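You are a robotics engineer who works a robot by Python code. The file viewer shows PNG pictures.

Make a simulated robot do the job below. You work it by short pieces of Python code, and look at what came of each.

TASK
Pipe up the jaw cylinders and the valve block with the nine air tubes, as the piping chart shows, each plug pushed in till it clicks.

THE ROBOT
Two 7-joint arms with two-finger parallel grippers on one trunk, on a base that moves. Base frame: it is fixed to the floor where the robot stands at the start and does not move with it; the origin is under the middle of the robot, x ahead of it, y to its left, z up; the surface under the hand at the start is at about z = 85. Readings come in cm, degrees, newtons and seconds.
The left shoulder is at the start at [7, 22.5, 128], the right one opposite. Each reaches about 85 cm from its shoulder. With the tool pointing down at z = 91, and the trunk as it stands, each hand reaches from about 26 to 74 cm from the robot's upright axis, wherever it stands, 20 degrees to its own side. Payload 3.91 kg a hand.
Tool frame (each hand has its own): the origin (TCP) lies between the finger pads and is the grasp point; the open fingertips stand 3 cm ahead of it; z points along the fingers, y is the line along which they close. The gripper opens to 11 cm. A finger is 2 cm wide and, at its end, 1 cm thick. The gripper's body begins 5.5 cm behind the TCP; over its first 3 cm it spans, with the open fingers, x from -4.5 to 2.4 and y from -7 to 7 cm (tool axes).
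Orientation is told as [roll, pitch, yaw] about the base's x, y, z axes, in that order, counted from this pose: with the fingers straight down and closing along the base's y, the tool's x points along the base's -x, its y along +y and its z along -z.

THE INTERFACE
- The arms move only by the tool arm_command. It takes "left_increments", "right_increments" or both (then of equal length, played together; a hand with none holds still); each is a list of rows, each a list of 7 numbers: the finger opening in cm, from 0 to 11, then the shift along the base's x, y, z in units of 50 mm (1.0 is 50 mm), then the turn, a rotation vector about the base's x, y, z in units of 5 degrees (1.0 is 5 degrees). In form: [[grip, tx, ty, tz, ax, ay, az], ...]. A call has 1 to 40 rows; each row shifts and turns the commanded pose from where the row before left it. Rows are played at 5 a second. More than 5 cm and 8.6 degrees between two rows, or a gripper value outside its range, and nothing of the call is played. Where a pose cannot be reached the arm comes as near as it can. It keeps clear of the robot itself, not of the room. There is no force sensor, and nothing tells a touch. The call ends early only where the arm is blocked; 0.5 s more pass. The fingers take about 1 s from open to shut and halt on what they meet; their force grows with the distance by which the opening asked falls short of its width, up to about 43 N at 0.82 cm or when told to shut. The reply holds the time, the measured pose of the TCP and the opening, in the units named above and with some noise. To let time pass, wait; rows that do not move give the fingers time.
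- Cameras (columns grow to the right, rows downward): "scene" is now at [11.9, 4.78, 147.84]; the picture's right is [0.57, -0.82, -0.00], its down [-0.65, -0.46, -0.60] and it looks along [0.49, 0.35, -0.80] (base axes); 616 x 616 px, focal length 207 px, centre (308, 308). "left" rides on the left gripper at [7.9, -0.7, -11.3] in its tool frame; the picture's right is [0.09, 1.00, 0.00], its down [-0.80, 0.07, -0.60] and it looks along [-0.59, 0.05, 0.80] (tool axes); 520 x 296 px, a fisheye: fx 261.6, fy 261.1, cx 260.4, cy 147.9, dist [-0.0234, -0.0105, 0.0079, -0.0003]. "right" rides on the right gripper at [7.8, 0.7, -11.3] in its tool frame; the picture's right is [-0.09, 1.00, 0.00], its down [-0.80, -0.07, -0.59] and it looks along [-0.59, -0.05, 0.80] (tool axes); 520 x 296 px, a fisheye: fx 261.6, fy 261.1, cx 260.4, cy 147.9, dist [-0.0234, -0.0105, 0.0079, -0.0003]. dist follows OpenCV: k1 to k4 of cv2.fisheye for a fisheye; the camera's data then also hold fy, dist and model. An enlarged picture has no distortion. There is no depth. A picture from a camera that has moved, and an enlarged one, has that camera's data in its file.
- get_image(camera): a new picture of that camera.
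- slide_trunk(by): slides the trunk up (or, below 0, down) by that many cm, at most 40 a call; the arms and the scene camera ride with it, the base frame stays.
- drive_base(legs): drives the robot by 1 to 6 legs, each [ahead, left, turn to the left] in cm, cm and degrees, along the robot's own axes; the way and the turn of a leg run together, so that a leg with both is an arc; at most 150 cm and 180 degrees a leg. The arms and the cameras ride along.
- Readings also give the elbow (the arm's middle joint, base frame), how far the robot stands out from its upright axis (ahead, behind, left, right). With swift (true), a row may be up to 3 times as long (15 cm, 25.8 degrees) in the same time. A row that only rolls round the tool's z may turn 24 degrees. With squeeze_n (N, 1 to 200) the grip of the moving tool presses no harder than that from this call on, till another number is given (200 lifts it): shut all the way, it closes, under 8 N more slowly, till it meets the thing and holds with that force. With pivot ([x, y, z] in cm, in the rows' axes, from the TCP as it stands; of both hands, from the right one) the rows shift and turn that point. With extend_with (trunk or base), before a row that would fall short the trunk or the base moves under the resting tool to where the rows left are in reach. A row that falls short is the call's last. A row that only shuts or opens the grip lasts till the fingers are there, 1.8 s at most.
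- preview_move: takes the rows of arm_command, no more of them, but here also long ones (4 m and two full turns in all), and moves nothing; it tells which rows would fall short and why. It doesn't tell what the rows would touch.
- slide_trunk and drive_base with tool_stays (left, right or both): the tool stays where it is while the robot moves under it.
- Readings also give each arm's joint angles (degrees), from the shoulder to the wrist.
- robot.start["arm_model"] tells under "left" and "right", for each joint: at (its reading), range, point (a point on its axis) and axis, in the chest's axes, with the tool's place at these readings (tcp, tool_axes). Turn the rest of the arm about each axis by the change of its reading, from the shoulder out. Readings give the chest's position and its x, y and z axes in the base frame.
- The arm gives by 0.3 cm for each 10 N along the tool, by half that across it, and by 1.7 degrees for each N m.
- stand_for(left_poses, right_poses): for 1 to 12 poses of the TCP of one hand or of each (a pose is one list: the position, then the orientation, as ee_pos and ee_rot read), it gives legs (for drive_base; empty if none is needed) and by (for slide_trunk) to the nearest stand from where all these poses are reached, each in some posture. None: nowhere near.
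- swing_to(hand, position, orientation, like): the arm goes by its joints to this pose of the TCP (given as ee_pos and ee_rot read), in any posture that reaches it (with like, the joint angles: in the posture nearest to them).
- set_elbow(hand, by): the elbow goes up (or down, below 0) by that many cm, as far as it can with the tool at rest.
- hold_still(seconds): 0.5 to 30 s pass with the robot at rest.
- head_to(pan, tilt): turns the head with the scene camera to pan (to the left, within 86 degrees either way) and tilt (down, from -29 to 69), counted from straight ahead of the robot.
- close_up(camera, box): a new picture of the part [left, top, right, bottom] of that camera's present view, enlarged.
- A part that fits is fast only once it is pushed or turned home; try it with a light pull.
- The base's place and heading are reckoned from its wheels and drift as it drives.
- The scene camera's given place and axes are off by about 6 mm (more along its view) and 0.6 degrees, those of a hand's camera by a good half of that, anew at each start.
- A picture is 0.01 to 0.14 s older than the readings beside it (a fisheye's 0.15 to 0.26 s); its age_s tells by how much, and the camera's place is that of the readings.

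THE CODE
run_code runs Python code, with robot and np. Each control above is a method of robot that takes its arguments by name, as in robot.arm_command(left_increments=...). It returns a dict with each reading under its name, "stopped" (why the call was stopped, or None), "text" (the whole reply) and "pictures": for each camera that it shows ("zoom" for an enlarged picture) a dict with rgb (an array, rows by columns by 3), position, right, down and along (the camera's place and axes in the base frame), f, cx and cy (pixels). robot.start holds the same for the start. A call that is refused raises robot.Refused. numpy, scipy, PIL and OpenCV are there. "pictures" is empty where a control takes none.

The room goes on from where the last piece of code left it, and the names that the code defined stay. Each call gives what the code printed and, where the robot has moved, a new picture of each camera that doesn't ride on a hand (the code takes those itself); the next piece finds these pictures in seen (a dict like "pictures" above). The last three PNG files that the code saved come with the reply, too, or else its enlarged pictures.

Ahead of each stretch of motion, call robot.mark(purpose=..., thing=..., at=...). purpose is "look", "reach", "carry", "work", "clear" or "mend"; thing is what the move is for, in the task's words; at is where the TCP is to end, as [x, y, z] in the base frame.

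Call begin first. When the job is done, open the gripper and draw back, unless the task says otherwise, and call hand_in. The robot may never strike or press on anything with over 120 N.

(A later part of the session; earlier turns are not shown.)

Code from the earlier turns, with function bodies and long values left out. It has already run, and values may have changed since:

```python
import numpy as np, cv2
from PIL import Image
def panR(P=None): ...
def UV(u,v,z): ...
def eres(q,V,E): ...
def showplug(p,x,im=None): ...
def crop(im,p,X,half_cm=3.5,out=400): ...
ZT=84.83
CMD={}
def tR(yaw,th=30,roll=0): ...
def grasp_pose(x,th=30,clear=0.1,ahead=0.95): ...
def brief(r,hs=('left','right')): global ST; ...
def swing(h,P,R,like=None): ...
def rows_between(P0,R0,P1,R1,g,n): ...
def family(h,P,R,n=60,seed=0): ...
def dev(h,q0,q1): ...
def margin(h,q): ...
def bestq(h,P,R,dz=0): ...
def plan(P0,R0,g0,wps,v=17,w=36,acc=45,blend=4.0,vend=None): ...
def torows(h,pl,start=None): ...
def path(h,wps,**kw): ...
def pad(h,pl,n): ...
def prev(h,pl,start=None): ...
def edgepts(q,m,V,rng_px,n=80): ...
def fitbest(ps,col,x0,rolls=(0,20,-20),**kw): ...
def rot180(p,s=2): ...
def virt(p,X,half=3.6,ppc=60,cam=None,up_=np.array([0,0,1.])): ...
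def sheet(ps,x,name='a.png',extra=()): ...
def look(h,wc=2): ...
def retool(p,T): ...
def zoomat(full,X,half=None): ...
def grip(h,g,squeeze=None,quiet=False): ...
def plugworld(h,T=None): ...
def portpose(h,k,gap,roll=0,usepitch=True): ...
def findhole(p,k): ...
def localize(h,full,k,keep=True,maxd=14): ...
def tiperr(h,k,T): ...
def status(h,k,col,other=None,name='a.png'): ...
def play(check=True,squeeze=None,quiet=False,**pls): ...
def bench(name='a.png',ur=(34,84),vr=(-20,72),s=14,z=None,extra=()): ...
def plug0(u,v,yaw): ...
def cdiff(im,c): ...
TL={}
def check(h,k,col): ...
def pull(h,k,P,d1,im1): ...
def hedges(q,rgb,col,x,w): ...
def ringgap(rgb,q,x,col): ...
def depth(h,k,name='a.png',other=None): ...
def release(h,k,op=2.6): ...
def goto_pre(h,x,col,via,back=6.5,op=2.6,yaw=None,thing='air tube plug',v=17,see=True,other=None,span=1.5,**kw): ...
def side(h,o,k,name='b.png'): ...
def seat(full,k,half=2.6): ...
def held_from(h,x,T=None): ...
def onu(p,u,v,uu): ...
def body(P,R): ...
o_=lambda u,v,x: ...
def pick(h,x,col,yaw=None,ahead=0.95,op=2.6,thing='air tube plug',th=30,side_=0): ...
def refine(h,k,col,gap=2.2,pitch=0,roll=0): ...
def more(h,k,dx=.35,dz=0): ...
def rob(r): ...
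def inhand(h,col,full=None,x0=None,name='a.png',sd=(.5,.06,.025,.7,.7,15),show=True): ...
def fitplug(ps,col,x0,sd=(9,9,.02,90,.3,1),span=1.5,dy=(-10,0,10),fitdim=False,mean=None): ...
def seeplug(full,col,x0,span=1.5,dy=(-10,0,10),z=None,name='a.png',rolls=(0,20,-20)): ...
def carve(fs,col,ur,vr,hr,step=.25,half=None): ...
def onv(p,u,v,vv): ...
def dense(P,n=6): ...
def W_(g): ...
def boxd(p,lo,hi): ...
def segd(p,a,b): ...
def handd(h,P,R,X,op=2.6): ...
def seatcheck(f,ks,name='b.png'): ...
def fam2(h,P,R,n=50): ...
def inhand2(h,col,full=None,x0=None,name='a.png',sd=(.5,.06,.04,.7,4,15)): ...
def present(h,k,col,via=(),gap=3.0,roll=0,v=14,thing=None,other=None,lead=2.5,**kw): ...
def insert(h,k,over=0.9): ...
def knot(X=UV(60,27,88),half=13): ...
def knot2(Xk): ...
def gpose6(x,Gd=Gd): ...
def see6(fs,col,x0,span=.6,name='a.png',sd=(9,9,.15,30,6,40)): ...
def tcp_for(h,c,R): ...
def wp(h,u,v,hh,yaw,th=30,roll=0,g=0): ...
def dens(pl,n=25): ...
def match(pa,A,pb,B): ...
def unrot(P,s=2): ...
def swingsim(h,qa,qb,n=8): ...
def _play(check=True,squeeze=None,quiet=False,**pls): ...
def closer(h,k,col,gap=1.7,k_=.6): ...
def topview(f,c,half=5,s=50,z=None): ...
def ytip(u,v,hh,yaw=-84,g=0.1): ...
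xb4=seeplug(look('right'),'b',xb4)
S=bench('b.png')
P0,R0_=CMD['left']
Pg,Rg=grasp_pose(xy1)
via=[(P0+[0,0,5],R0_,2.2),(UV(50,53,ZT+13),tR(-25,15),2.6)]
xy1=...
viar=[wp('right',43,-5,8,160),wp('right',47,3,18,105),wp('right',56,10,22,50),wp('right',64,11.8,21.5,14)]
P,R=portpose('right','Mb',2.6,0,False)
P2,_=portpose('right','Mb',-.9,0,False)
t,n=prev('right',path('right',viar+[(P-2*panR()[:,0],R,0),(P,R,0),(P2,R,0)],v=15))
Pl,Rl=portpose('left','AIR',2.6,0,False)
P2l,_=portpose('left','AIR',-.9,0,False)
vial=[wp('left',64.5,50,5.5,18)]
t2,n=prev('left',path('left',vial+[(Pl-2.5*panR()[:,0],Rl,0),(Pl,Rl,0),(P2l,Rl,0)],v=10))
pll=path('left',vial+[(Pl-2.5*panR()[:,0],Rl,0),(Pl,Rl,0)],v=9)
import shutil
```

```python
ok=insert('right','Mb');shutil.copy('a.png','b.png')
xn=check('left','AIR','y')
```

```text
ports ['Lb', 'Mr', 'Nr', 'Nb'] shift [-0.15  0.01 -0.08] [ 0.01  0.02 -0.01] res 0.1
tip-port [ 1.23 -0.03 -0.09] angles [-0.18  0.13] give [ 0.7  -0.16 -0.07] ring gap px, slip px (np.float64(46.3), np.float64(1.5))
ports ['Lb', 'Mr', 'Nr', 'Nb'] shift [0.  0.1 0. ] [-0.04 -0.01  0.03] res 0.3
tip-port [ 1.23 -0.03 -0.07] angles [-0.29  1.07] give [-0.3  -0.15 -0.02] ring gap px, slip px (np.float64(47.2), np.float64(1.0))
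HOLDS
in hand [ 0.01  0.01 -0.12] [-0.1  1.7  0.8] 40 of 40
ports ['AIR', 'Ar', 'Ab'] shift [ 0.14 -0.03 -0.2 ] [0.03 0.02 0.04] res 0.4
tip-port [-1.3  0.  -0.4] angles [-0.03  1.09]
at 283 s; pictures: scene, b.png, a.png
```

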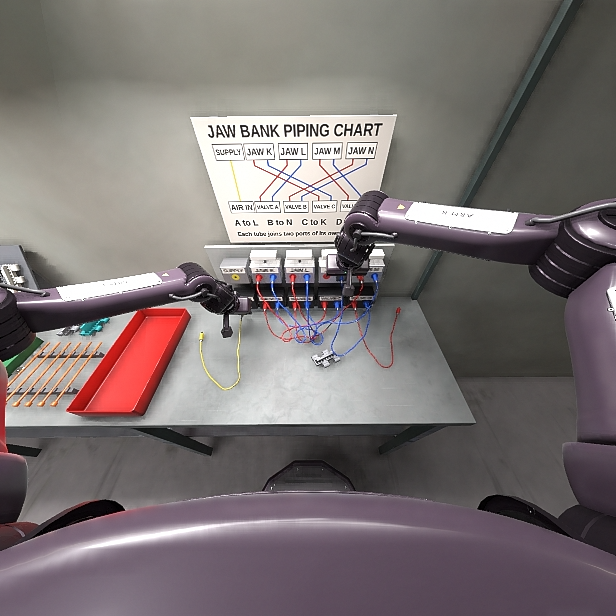

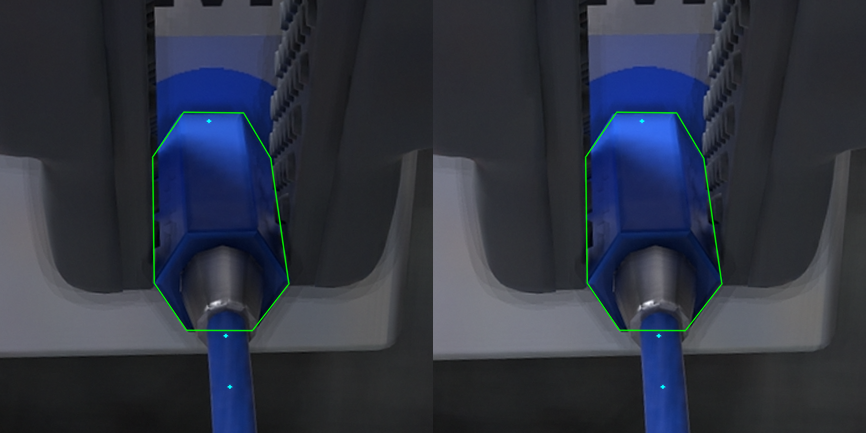

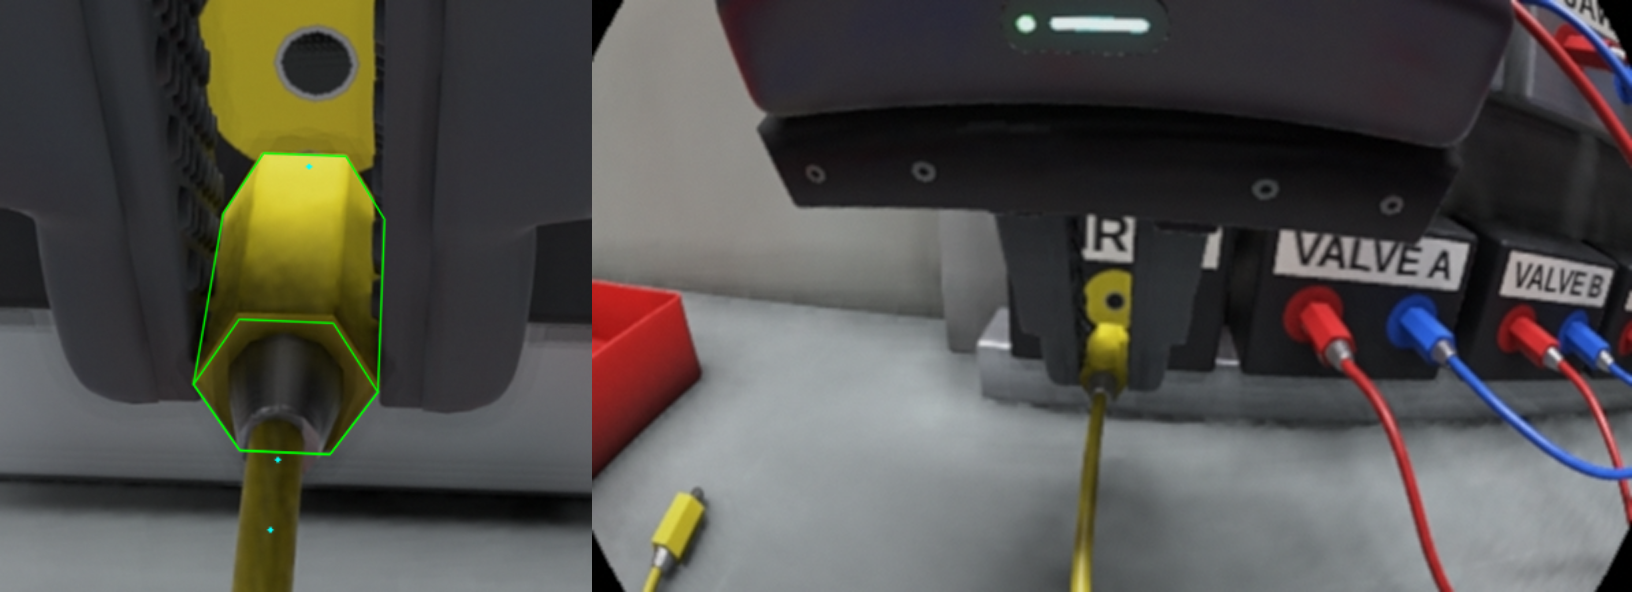

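```python
ok=insert('left','AIR')
S=bench('b.png')
```

```text
ports ['Ar', 'Ab'] shift [-0.03 -0.02 -0.01] [ 0.    0.01 -0.03] res 0.2
tip-port [ 1.28  0.02 -0.08] angles [-0.24  0.3 ] give [ 0.36 -0.03  0.47] ring gap px, slip px (np.float64(45.5), np.float64(2.8))
ports ['Ar', 'Ab'] shift [0.01 0.01 0.03] [-0.01 -0.01 -0.  ] res 0.2
tip-port [ 1.22  0.04 -0.05] angles [0.2  1.46] give [-0.52 -0.03  0.51] ring gap px, slip px (np.float64(46.4), np.float64(2.9))
CAME OUT
at 286 s; pictures: scene, a.png, b.png
```

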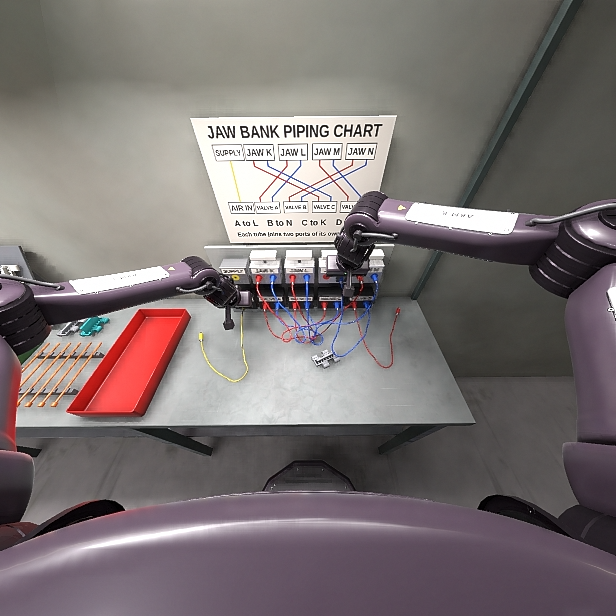

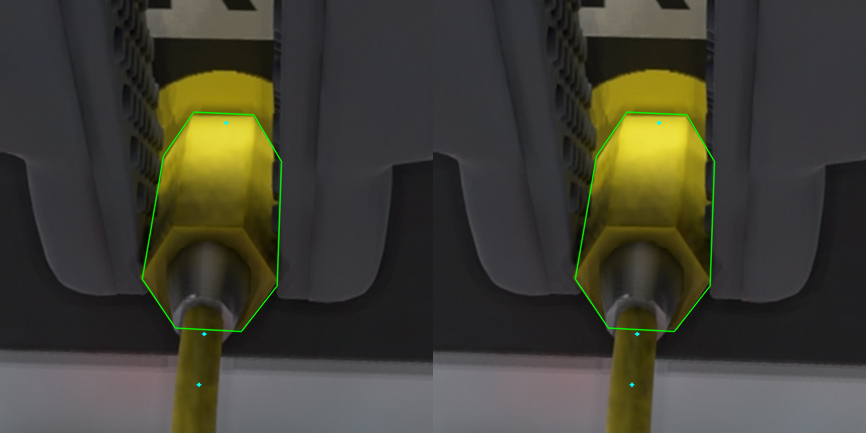

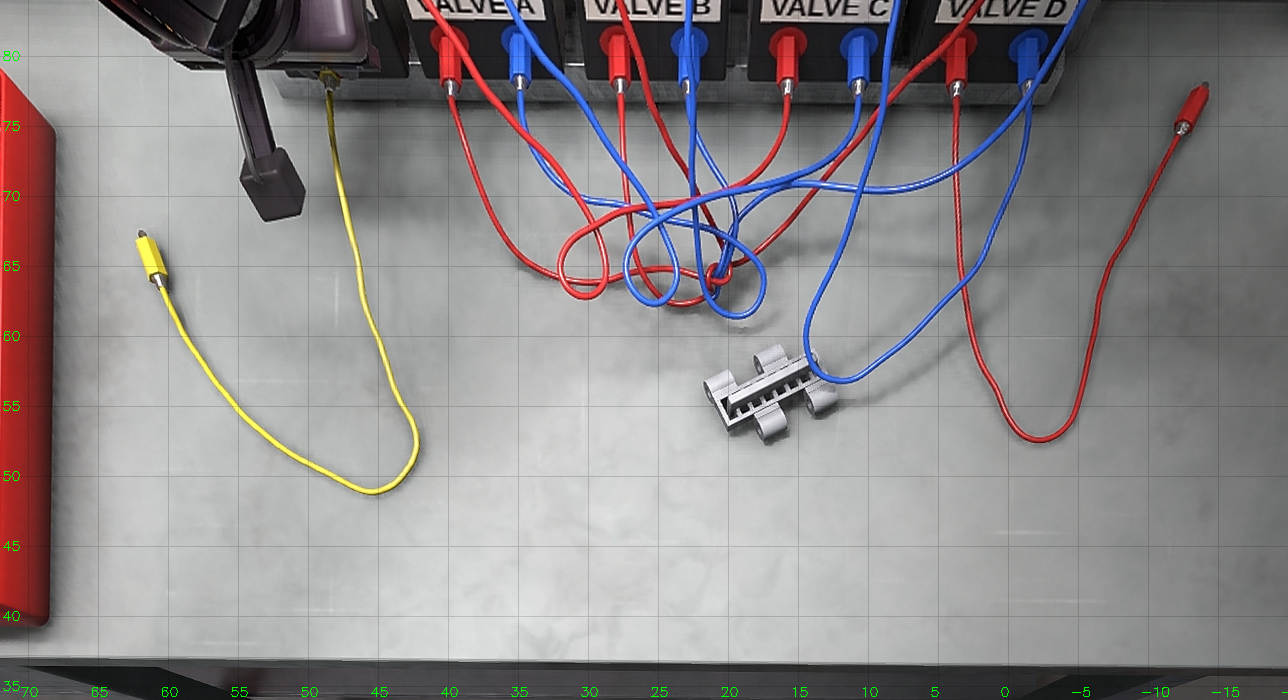

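```python
xy2=seeplug(S,'y',plug0(65.3,61.3,32),name=None);xy2[5]=0
xr4=seeplug(S,'r',plug0(76.2,-13.3,-15),name=None)
Pgl,Rgl=grasp_pose(xy2);xx=np.array(xr4[:6]);xx[3]+=4;Pgr,Rgr=grasp_pose(xx)
P0,R0_=CMD['left'];wl=[(P0-4.5*R0_[:,2],R0_,2.6),wp('left',65,53,12,18,30,0,2.6),(Pgl-9*Rgl[:,2],Rgl,2.6),(Pgl-6.5*Rgl[:,2],Rgl,2.6)]
pll=plan(P0,R0_,2.6,wl,v=12)
print(prev('left',pll+plan(*pll[-1],[(Pgl,Rgl,2.6)])))
P0,R0_=CMD['right'];wr=[(P0-5*R0_[:,2],R0_,2.6),wp('right',68,-3,24,11,30,0,2.6),wp('right',69,-10,15,4,30,0,2.6),(Pgr-9*Rgr[:,2],Rgr,2.6),(Pgr-6.5*Rgr[:,2],Rgr,2.6)]
plr=plan(P0,R0_,2.6,wr,v=16)
print(prev('right',plr+plan(*plr[-1],[(Pgr,Rgr,2.6)])),len(pll),len(plr))
print(body(Pgr,Rgr).round(1))
```

```text
plug [65.36 61.04 85.44] [ 30.36   0.03 -29.34] [67] 0.009
plug [ 75.97 -12.99  85.44] [-17.93   0.02   3.14] [67] 0.009
('every row is in reach', 16)
('every row is in reach', 19) 12 15
[[ 71.9 -17.3  94.1]
 [ 69.4 -16.2  98.9]
 [ 76.4  -7.1  94.1]
 [ 73.9  -5.9  98.9]
 [ 67.7 -15.4  91.5]
 [ 65.2 -14.3  96.3]
 [ 72.2  -5.2  91.5]
 [ 69.7  -4.1  96.3]
 [ 74.7 -14.8  95. ]
 [ 73.1 -14.1  98.1]
 [ 76.5 -10.8  95. ]
 [ 74.9 -10.1  98.1]]
at 286 s; pictures: scene, 1378_zoom.png, 1379_zoom.png
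```

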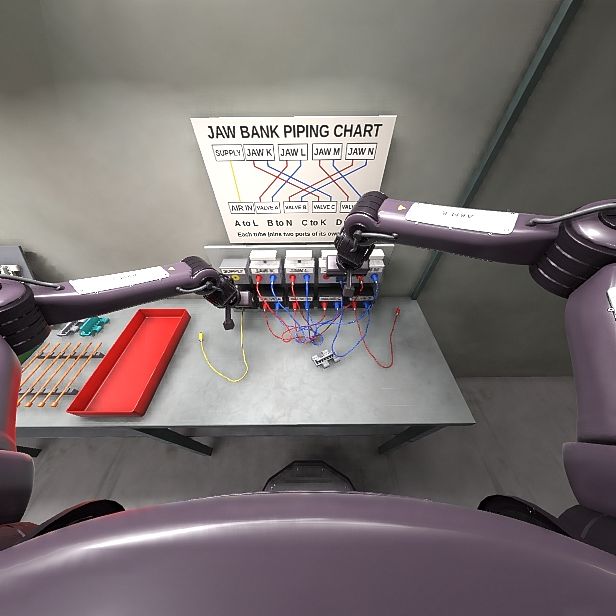

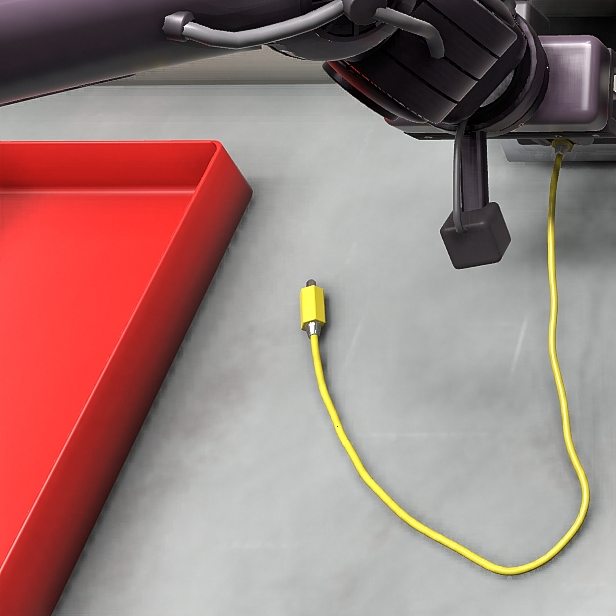

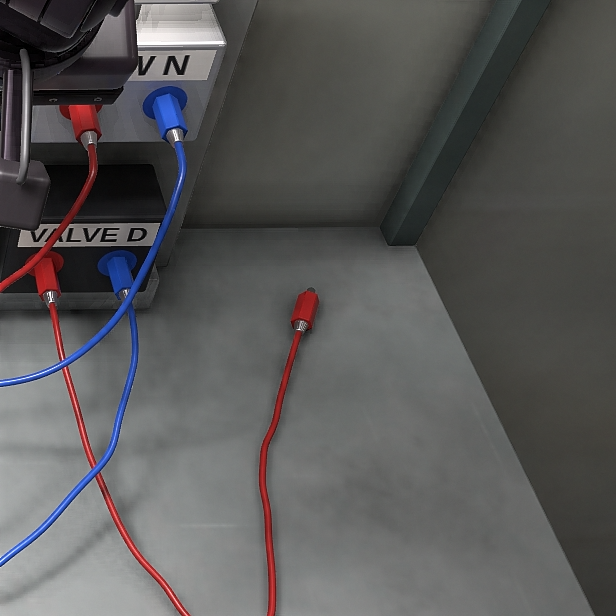

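```python
robot.mark(purpose='clear',thing='plugs in AIR IN and jaw M',at=wl[0][0].tolist())
play(check=False,quiet=True,left=[(*CMD['left'],2.6)],right=[(*CMD['right'],2.6)])
robot.mark(purpose='reach',thing='second plugs of the yellow air tube and of the red air tube from valve D',at=Pgl.tolist())
play(left=pll,right=plr)
xy2=seeplug(look('left',wc=0),'y',xy2,name='a.png')
xr4=seeplug(look('right'),'r',xr4,name='b.png')
```

```text
t 290.6 stopped None chest z 127.86
  left [60.84 59.53 93.37] [-0.4, -30.0, 30.6] open 2.63 err [ 0.02  0.17 -0.29] [-0.3 -0.2  0. ] q [  93   70 -115  107  -50  -30  141] elb [ 28.  73. 128.]
  right [ 71.21 -11.02  93.53] [0.1, -30.1, -14.0] open 2.67 err [-0.34  0.01 -0.13] [ 0.1 -0.1 -0. ] q [  92   49 -114   83  -51  -21  146] elb [ 37. -20. 128.]
plug [65.33 61.02 85.44] [30.38  0.11  0.16] [66] 0.004
plug [ 76.21 -13.11  85.44] [-17.66   0.31   0.12] [67] 0.006
at 291 s; pictures: scene, a.png, b.png
```

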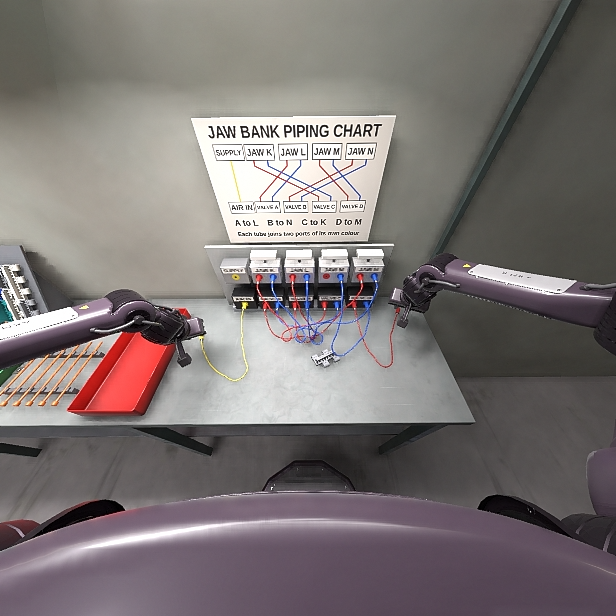

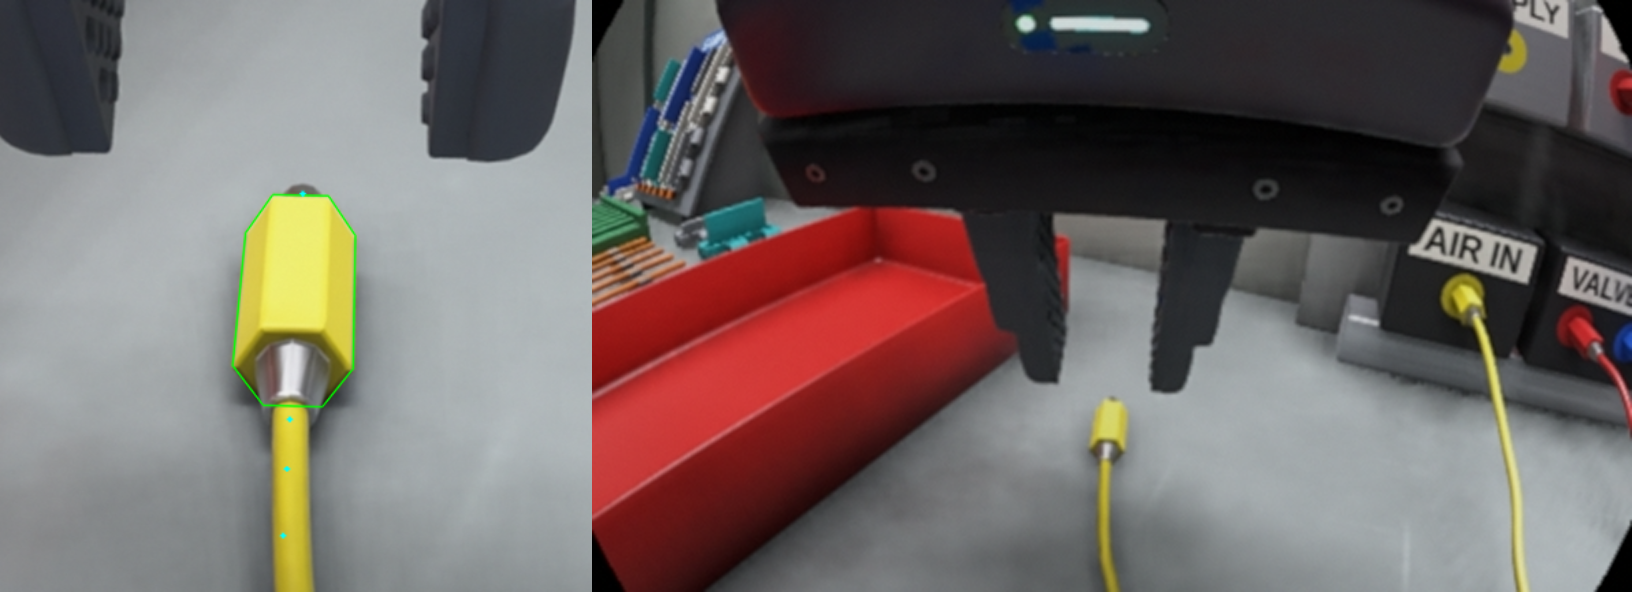

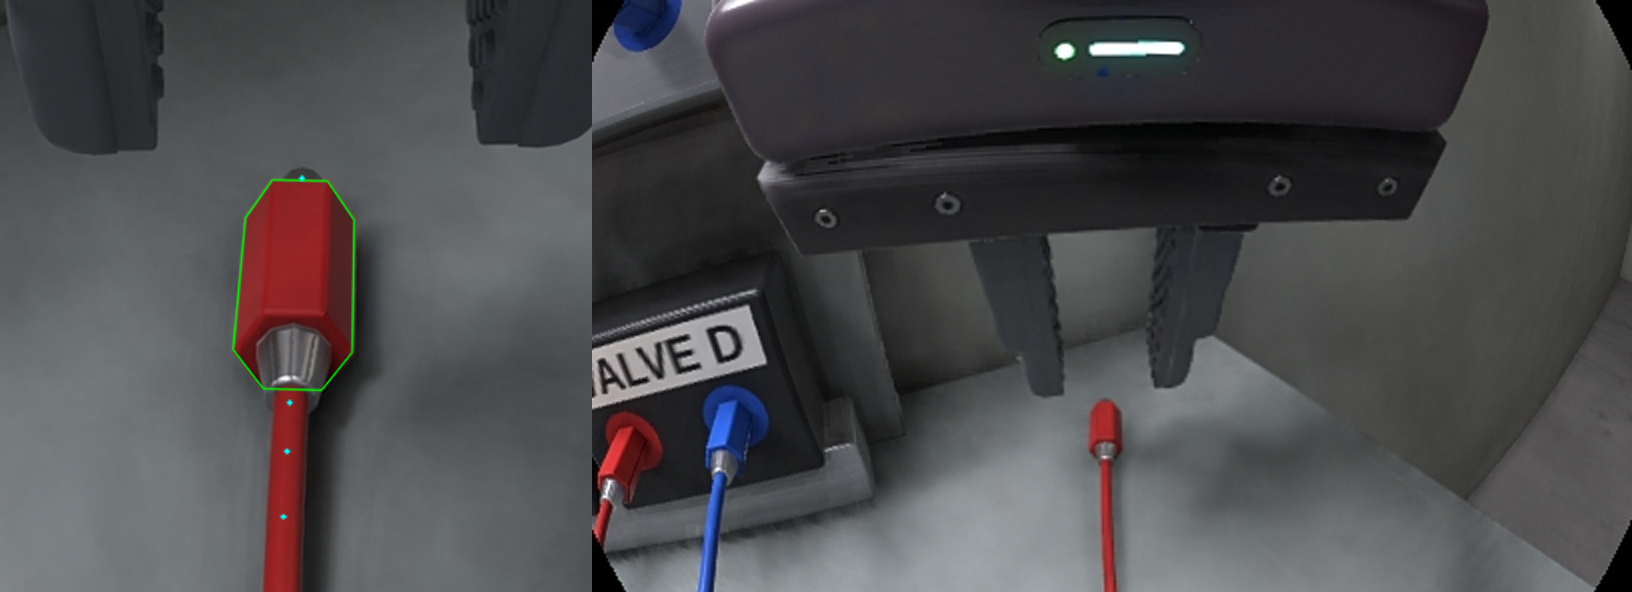

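```python
CMD['left']=(CMD['left'][0]+[0,0,-.25],CMD['left'][1])
xh=pick('left',xy2,'y',thing='second plug of the yellow air tube');shutil.copy('c.png','a.png')
xh=pick('right',xr4,'r',yaw=xr4[3]+2,thing='second plug of the red air tube from valve D')
viar=[wp('right',72.5,-12,7,-8),wp('right',66,-8,20,6),wp('right',64,5,25,12),wp('right',65,15.5,22.5,11)]
P,R=portpose('right','Mr',2.6,0,False);P2,_=portpose('right','Mr',-.9,0,False)
t,n=prev('right',path('right',viar+[(P-2*panR()[:,0],R,0),(P,R,0),(P2,R,0)],v=15));print(t,n)
Pl,Rl=portpose('left','SUP',2.6,0,False);P2l,_=portpose('left','SUP',-.9,0,False)
vial=[wp('left',64.5,59,7,24),wp('left',65,49,17,11)]
t2,n=prev('left',path('left',vial+[(Pl-2.5*panR()[:,0],Rl,0),(Pl,Rl,0),(P2l,Rl,0)],v=10));print(t2,n)
```

```text
at grasp [0.09 0.05 0.05] [  88.   62. -119.   95.  -39.  -27.  138.]
plug [65.34 61.08 85.44] [30.15  0.31 -0.46] [68] 0.005
before closing [-0.08  0.06 -0.1 ] [-0.19  0.17 -0.11]
t 292.9 stopped None chest z 127.9
  left [63.87 60.67 88.08] [-0.2, -30.4, 30.6] open 1.25 err [0.02 0.2  0.05] [ 0.1 -0.4  0.1] q [  88   62 -119   95  -39  -27  138] elb [ 31.  72. 126.]
in hand [-0.09  0.01 -0.1 ] [-0.   0.6  0.9] 36 of 41
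at grasp [-0.28 -0.05  0.06] [  84.   40. -115.   66.  -44.  -17.  142.]
plug [ 75.82 -13.09  85.44] [-17.61   0.06  -0.14] [68] 0.006
before closing [-0.12  0.02 -0.1 ] [-2.07  0.19 -0.04]
t 295.0 stopped None chest z 128.22
  right [ 74.53 -12.42  88.04] [0.0, -29.8, -15.5] open 1.24 err [-0.26  0.01  0.01] [0.1 0.2 0.2] q [  84   40 -115   66  -44  -17  142] elb [ 39. -17. 125.]
in hand [ 0.04 -0.02 -0.1 ] [-0.3  0.8  2.9] 36 of 38
every row is in reach 22
every row is in reach 17
at 295 s; pictures: scene, a.png, c.png
```

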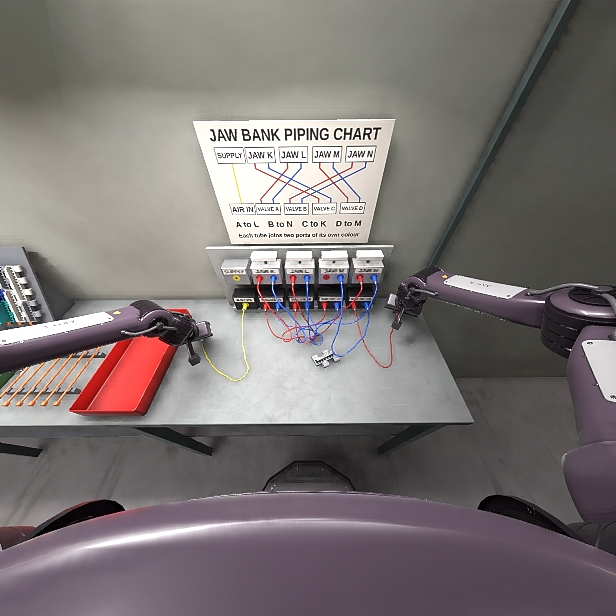

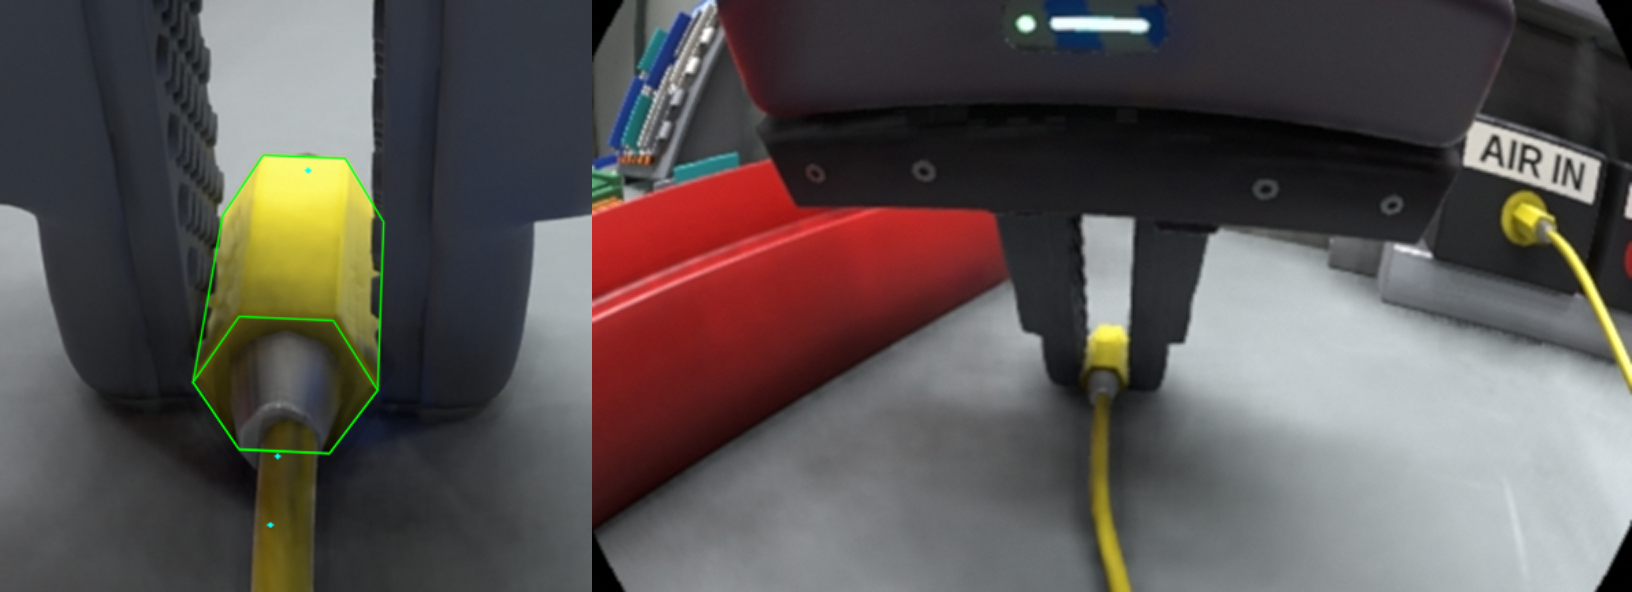

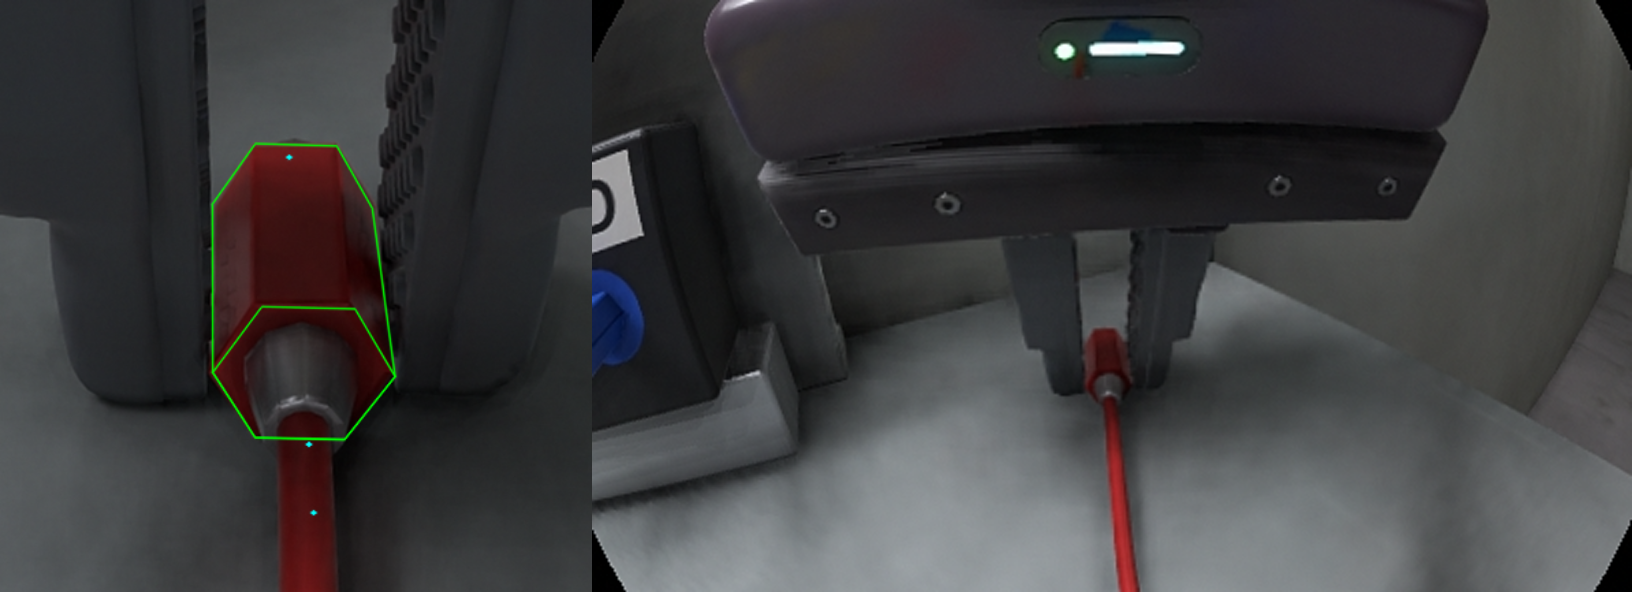

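```python
pll=path('left',vial+[(Pl-2.5*panR()[:,0],Rl,0),(Pl,Rl,0)],v=10)
xn=present('right','Mr','r',via=viar,v=15,lead=2,gap=2.6,other=dict(left=pll),thing='red air tube plug to jaw M; yellow plug to SUPPLY')
shutil.copy('a.png','b.png')
xn=check('left','SUP','y')
```

```text
t 299.5 stopped None chest z 127.86
  right [ 69.75  16.54 106.46] [-0.2, -30.1, 9.9] open 1.24 err [-0.25  0.12 -0.14] [-0.2 -0.   0.3] q [ 106   22 -108   89  -67  -13  157] elb [ 43.  -9. 135.]
  left [ 70.36  46.3  106.48] [-0.5, -30.5, 10.0] open 1.25 err [-0.02  0.22 -0.11] [-0.3 -0.5  0.2] q [ 105   48 -106   96  -63  -13  137] elb [ 36.  67. 133.]
in hand [ 0.02 -0.02 -0.1 ] [-0.3  1.   0.6] 35 of 40
ports ['Cb', 'Lr', 'Lb', 'Mr', 'Mb', 'Nr'] shift [-0.13  0.1   0.01] [-0.   -0.03  0.05] res 0.5
tip-port [-1.8   0.16  0.03] angles [-0.07  0.84]
in hand [-0.13  0.01 -0.1 ] [0.1 0.7 0.8] 38 of 40
ports ['AIR', 'SUP', 'Kr', 'Kb'] shift [ 0.02  0.15 -0.02] [0.   0.07 0.14] res 0.6
tip-port [-1.52  0.3  -0.04] angles [0.33 0.87]
at 300 s; pictures: scene, b.png, a.png
```

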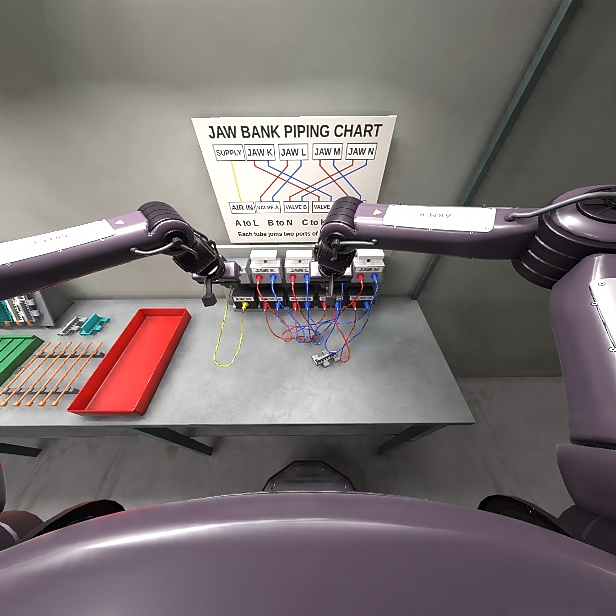

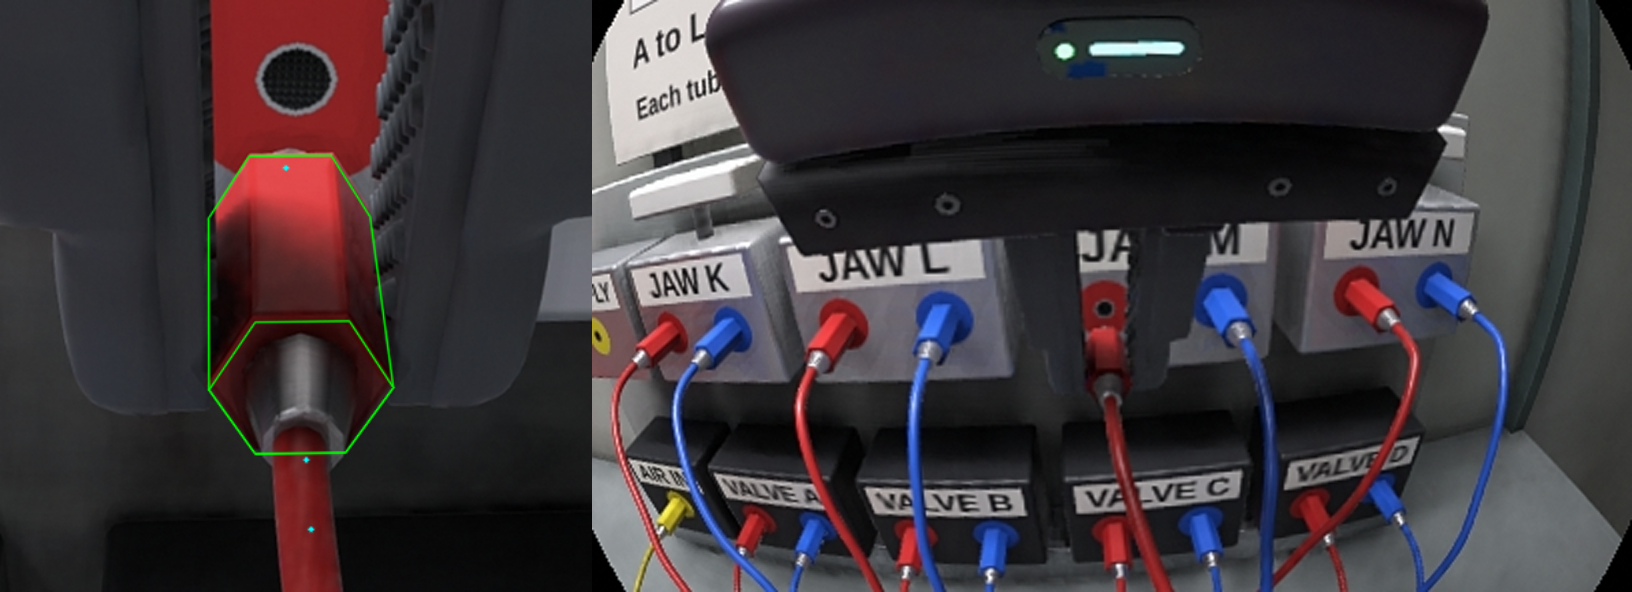

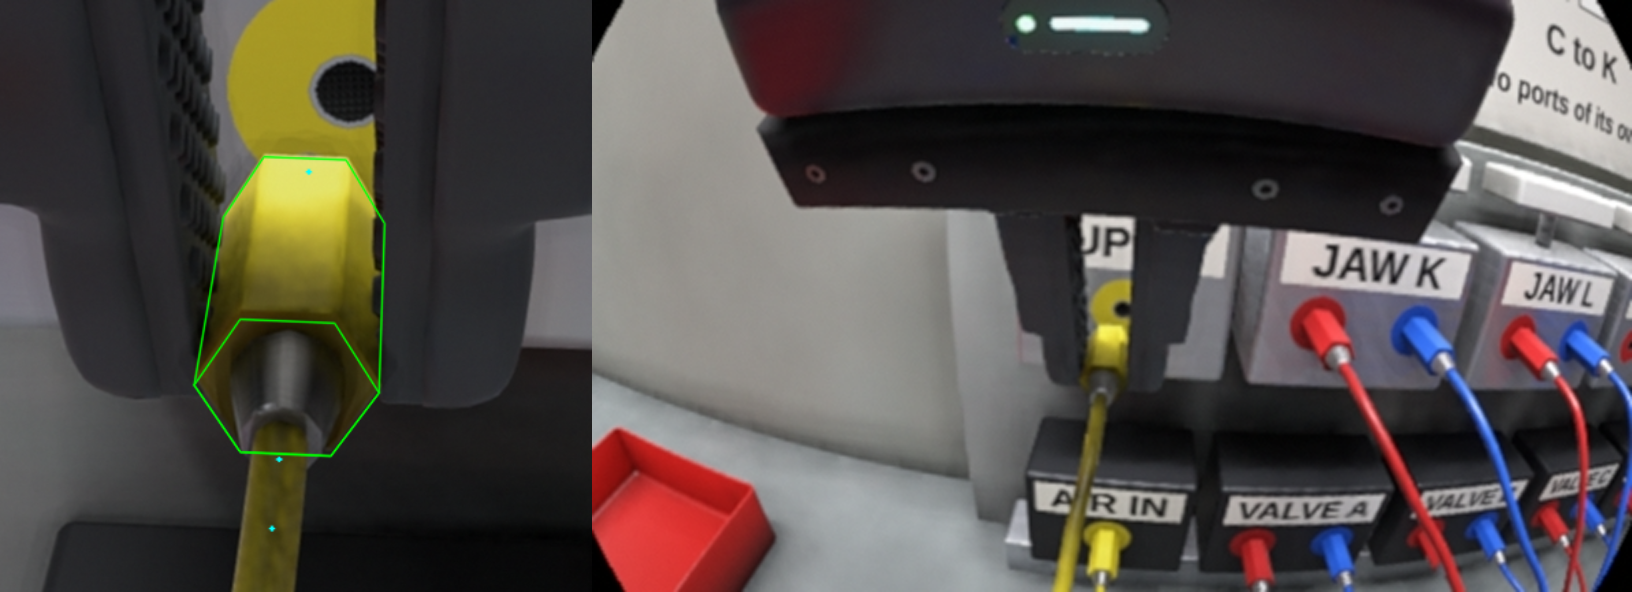

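```python
ok=insert('right','Mr');shutil.copy('a.png','b.png')
if ok:
    xn=check('left','SUP','y')
    d=tiperr('left','SUP',TL['left'])[0]
    if np.abs(d[1:]).max()<.45 and d[0]<-1: ok=insert('left','SUP')
```

```text
ports ['Cb', 'Lr', 'Lb', 'Mb', 'Nr'] shift [-0.19  0.08  0.01] [-0.01  0.04 -0.02] res 0.4
tip-port [ 1.22  0.   -0.1 ] angles [-0.04 -0.33] give [ 0.91 -0.18  0.03] ring gap px, slip px (np.float64(46.0), np.float64(0.6))
ports ['Cb', 'Lr', 'Lb', 'Mb', 'Nr'] shift [-0.05  0.    0.02] [-0.12  0.17 -0.04] res 0.6
tip-port [ 1.22 -0.01 -0.09] angles [-0.26  0.66] give [-0.09 -0.18  0.08] ring gap px, slip px (np.float64(46.9), np.float64(0.1))
HOLDS
in hand [-0.13  0.01 -0.1 ] [0.  0.7 1.1] 38 of 40
ports ['AIR', 'SUP', 'Kr', 'Kb'] shift [ 0.09  0.14 -0.07] [0.02 0.04 0.15] res 0.5
tip-port [-1.37  0.3  -0.17] angles [0.38 0.82]
ports ['Kr', 'Kb'] shift [-0.05  0.   -0.09] [ 0.03  0.02 -0.03] res 0.2
tip-port [ 1.25 -0.01 -0.1 ] angles [-0.16 -0.27] give [ 0.45 -0.3   0.24] ring gap px, slip px (np.float64(45.7), np.float64(1.1))
ports ['Kr', 'Kb'] shift [ 0.05  0.05 -0.03] [0.03 0.   0.05] res 0.5
tip-port [ 1.14  0.05 -0.03] angles [0.02 0.63] give [-0.42 -0.36  0.23] ring gap px, slip px (np.float64(46.4), np.float64(0.6))
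CAME OUT
at 305 s; pictures: scene, b.png, a.png
```

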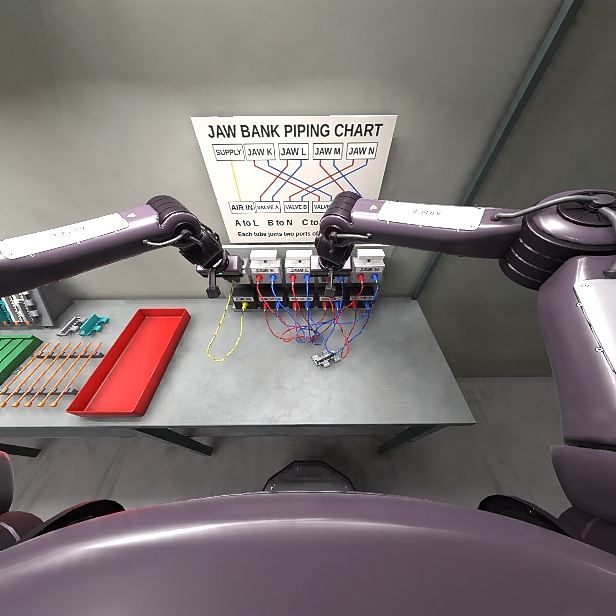

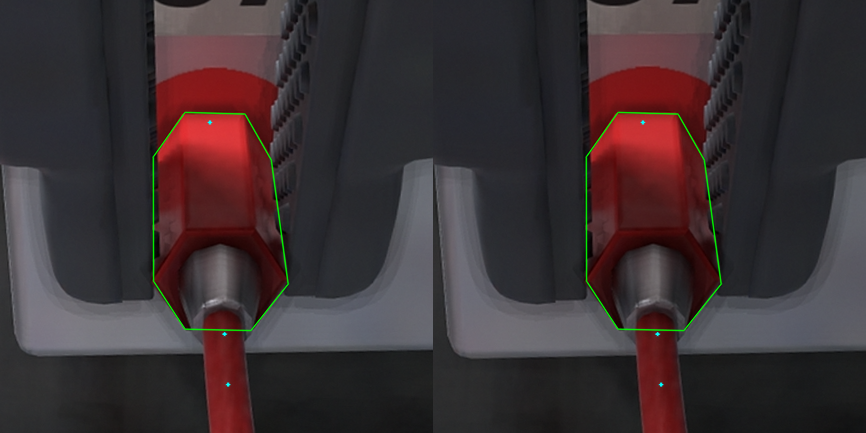

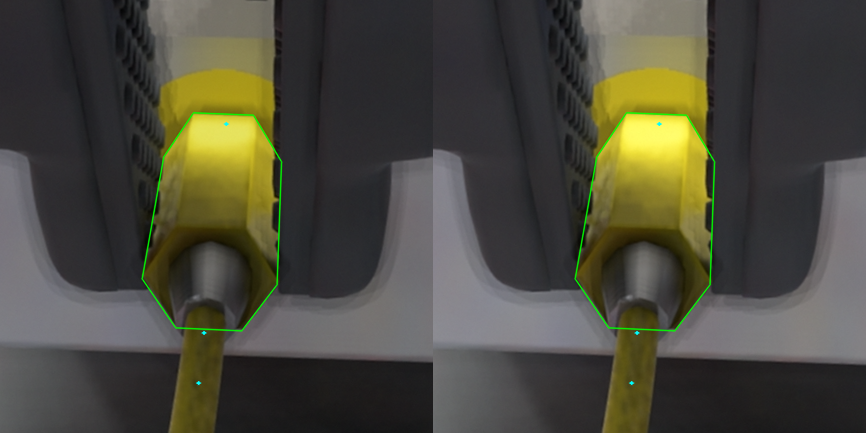

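```python
P0,R0_=CMD['left'];wl=[(P0-5*R0_[:,2],R0_,2.6),(UV(56,52,ZT+30),tR(0,32),4)]
P0,R0_=CMD['right'];wr=[(P0-5*R0_[:,2],R0_,2.6),(UV(62,12,ZT+29),tR(13,31),2.6),(UV(55,-2,ZT+30),tR(25,32),4)]
pll=plan(*CMD['left'],2.6,wl,v=13);plr=plan(*CMD['right'],2.6,wr,v=15)
print(prev('left',pll),prev('right',plr))
robot.mark(purpose='clear',thing='plugs in SUPPLY and jaw M',at=wl[-1][0].tolist())
play(check=False,quiet=True,left=[(*CMD['left'],2.6)],right=[(*CMD['right'],2.6)])
play(left=pll,right=plr)
S=bench('b.png');Xk=UV(74,23,ZT+13)
z=zoomat(S,Xk,85);Image.fromarray(z['rgb']).resize((1232,1232),Image.LANCZOS).save('a.png')
```

```text
('every row is in reach', 10) ('every row is in reach', 12)
t 309.3 stopped None chest z 127.91
  left [ 56.09  52.03 114.78] [-0.5, -32.1, 0.5] open 4.05 err [ 0.09  0.03 -0.05] [-0.4 -0.1  0.2] q [118  79 -99 127 -76  -4 129] elb [ 23.  75. 131.]
  right [ 54.77  -1.81 114.84] [-0.1, -31.7, 25.3] open 4.03 err [-0.23  0.19  0.01] [-0.2  0.2  0.2] q [ 119   76 -100  130  -75   -3  131] elb [ 24. -28. 132.]
at 309 s; pictures: scene, b.png, a.png
```

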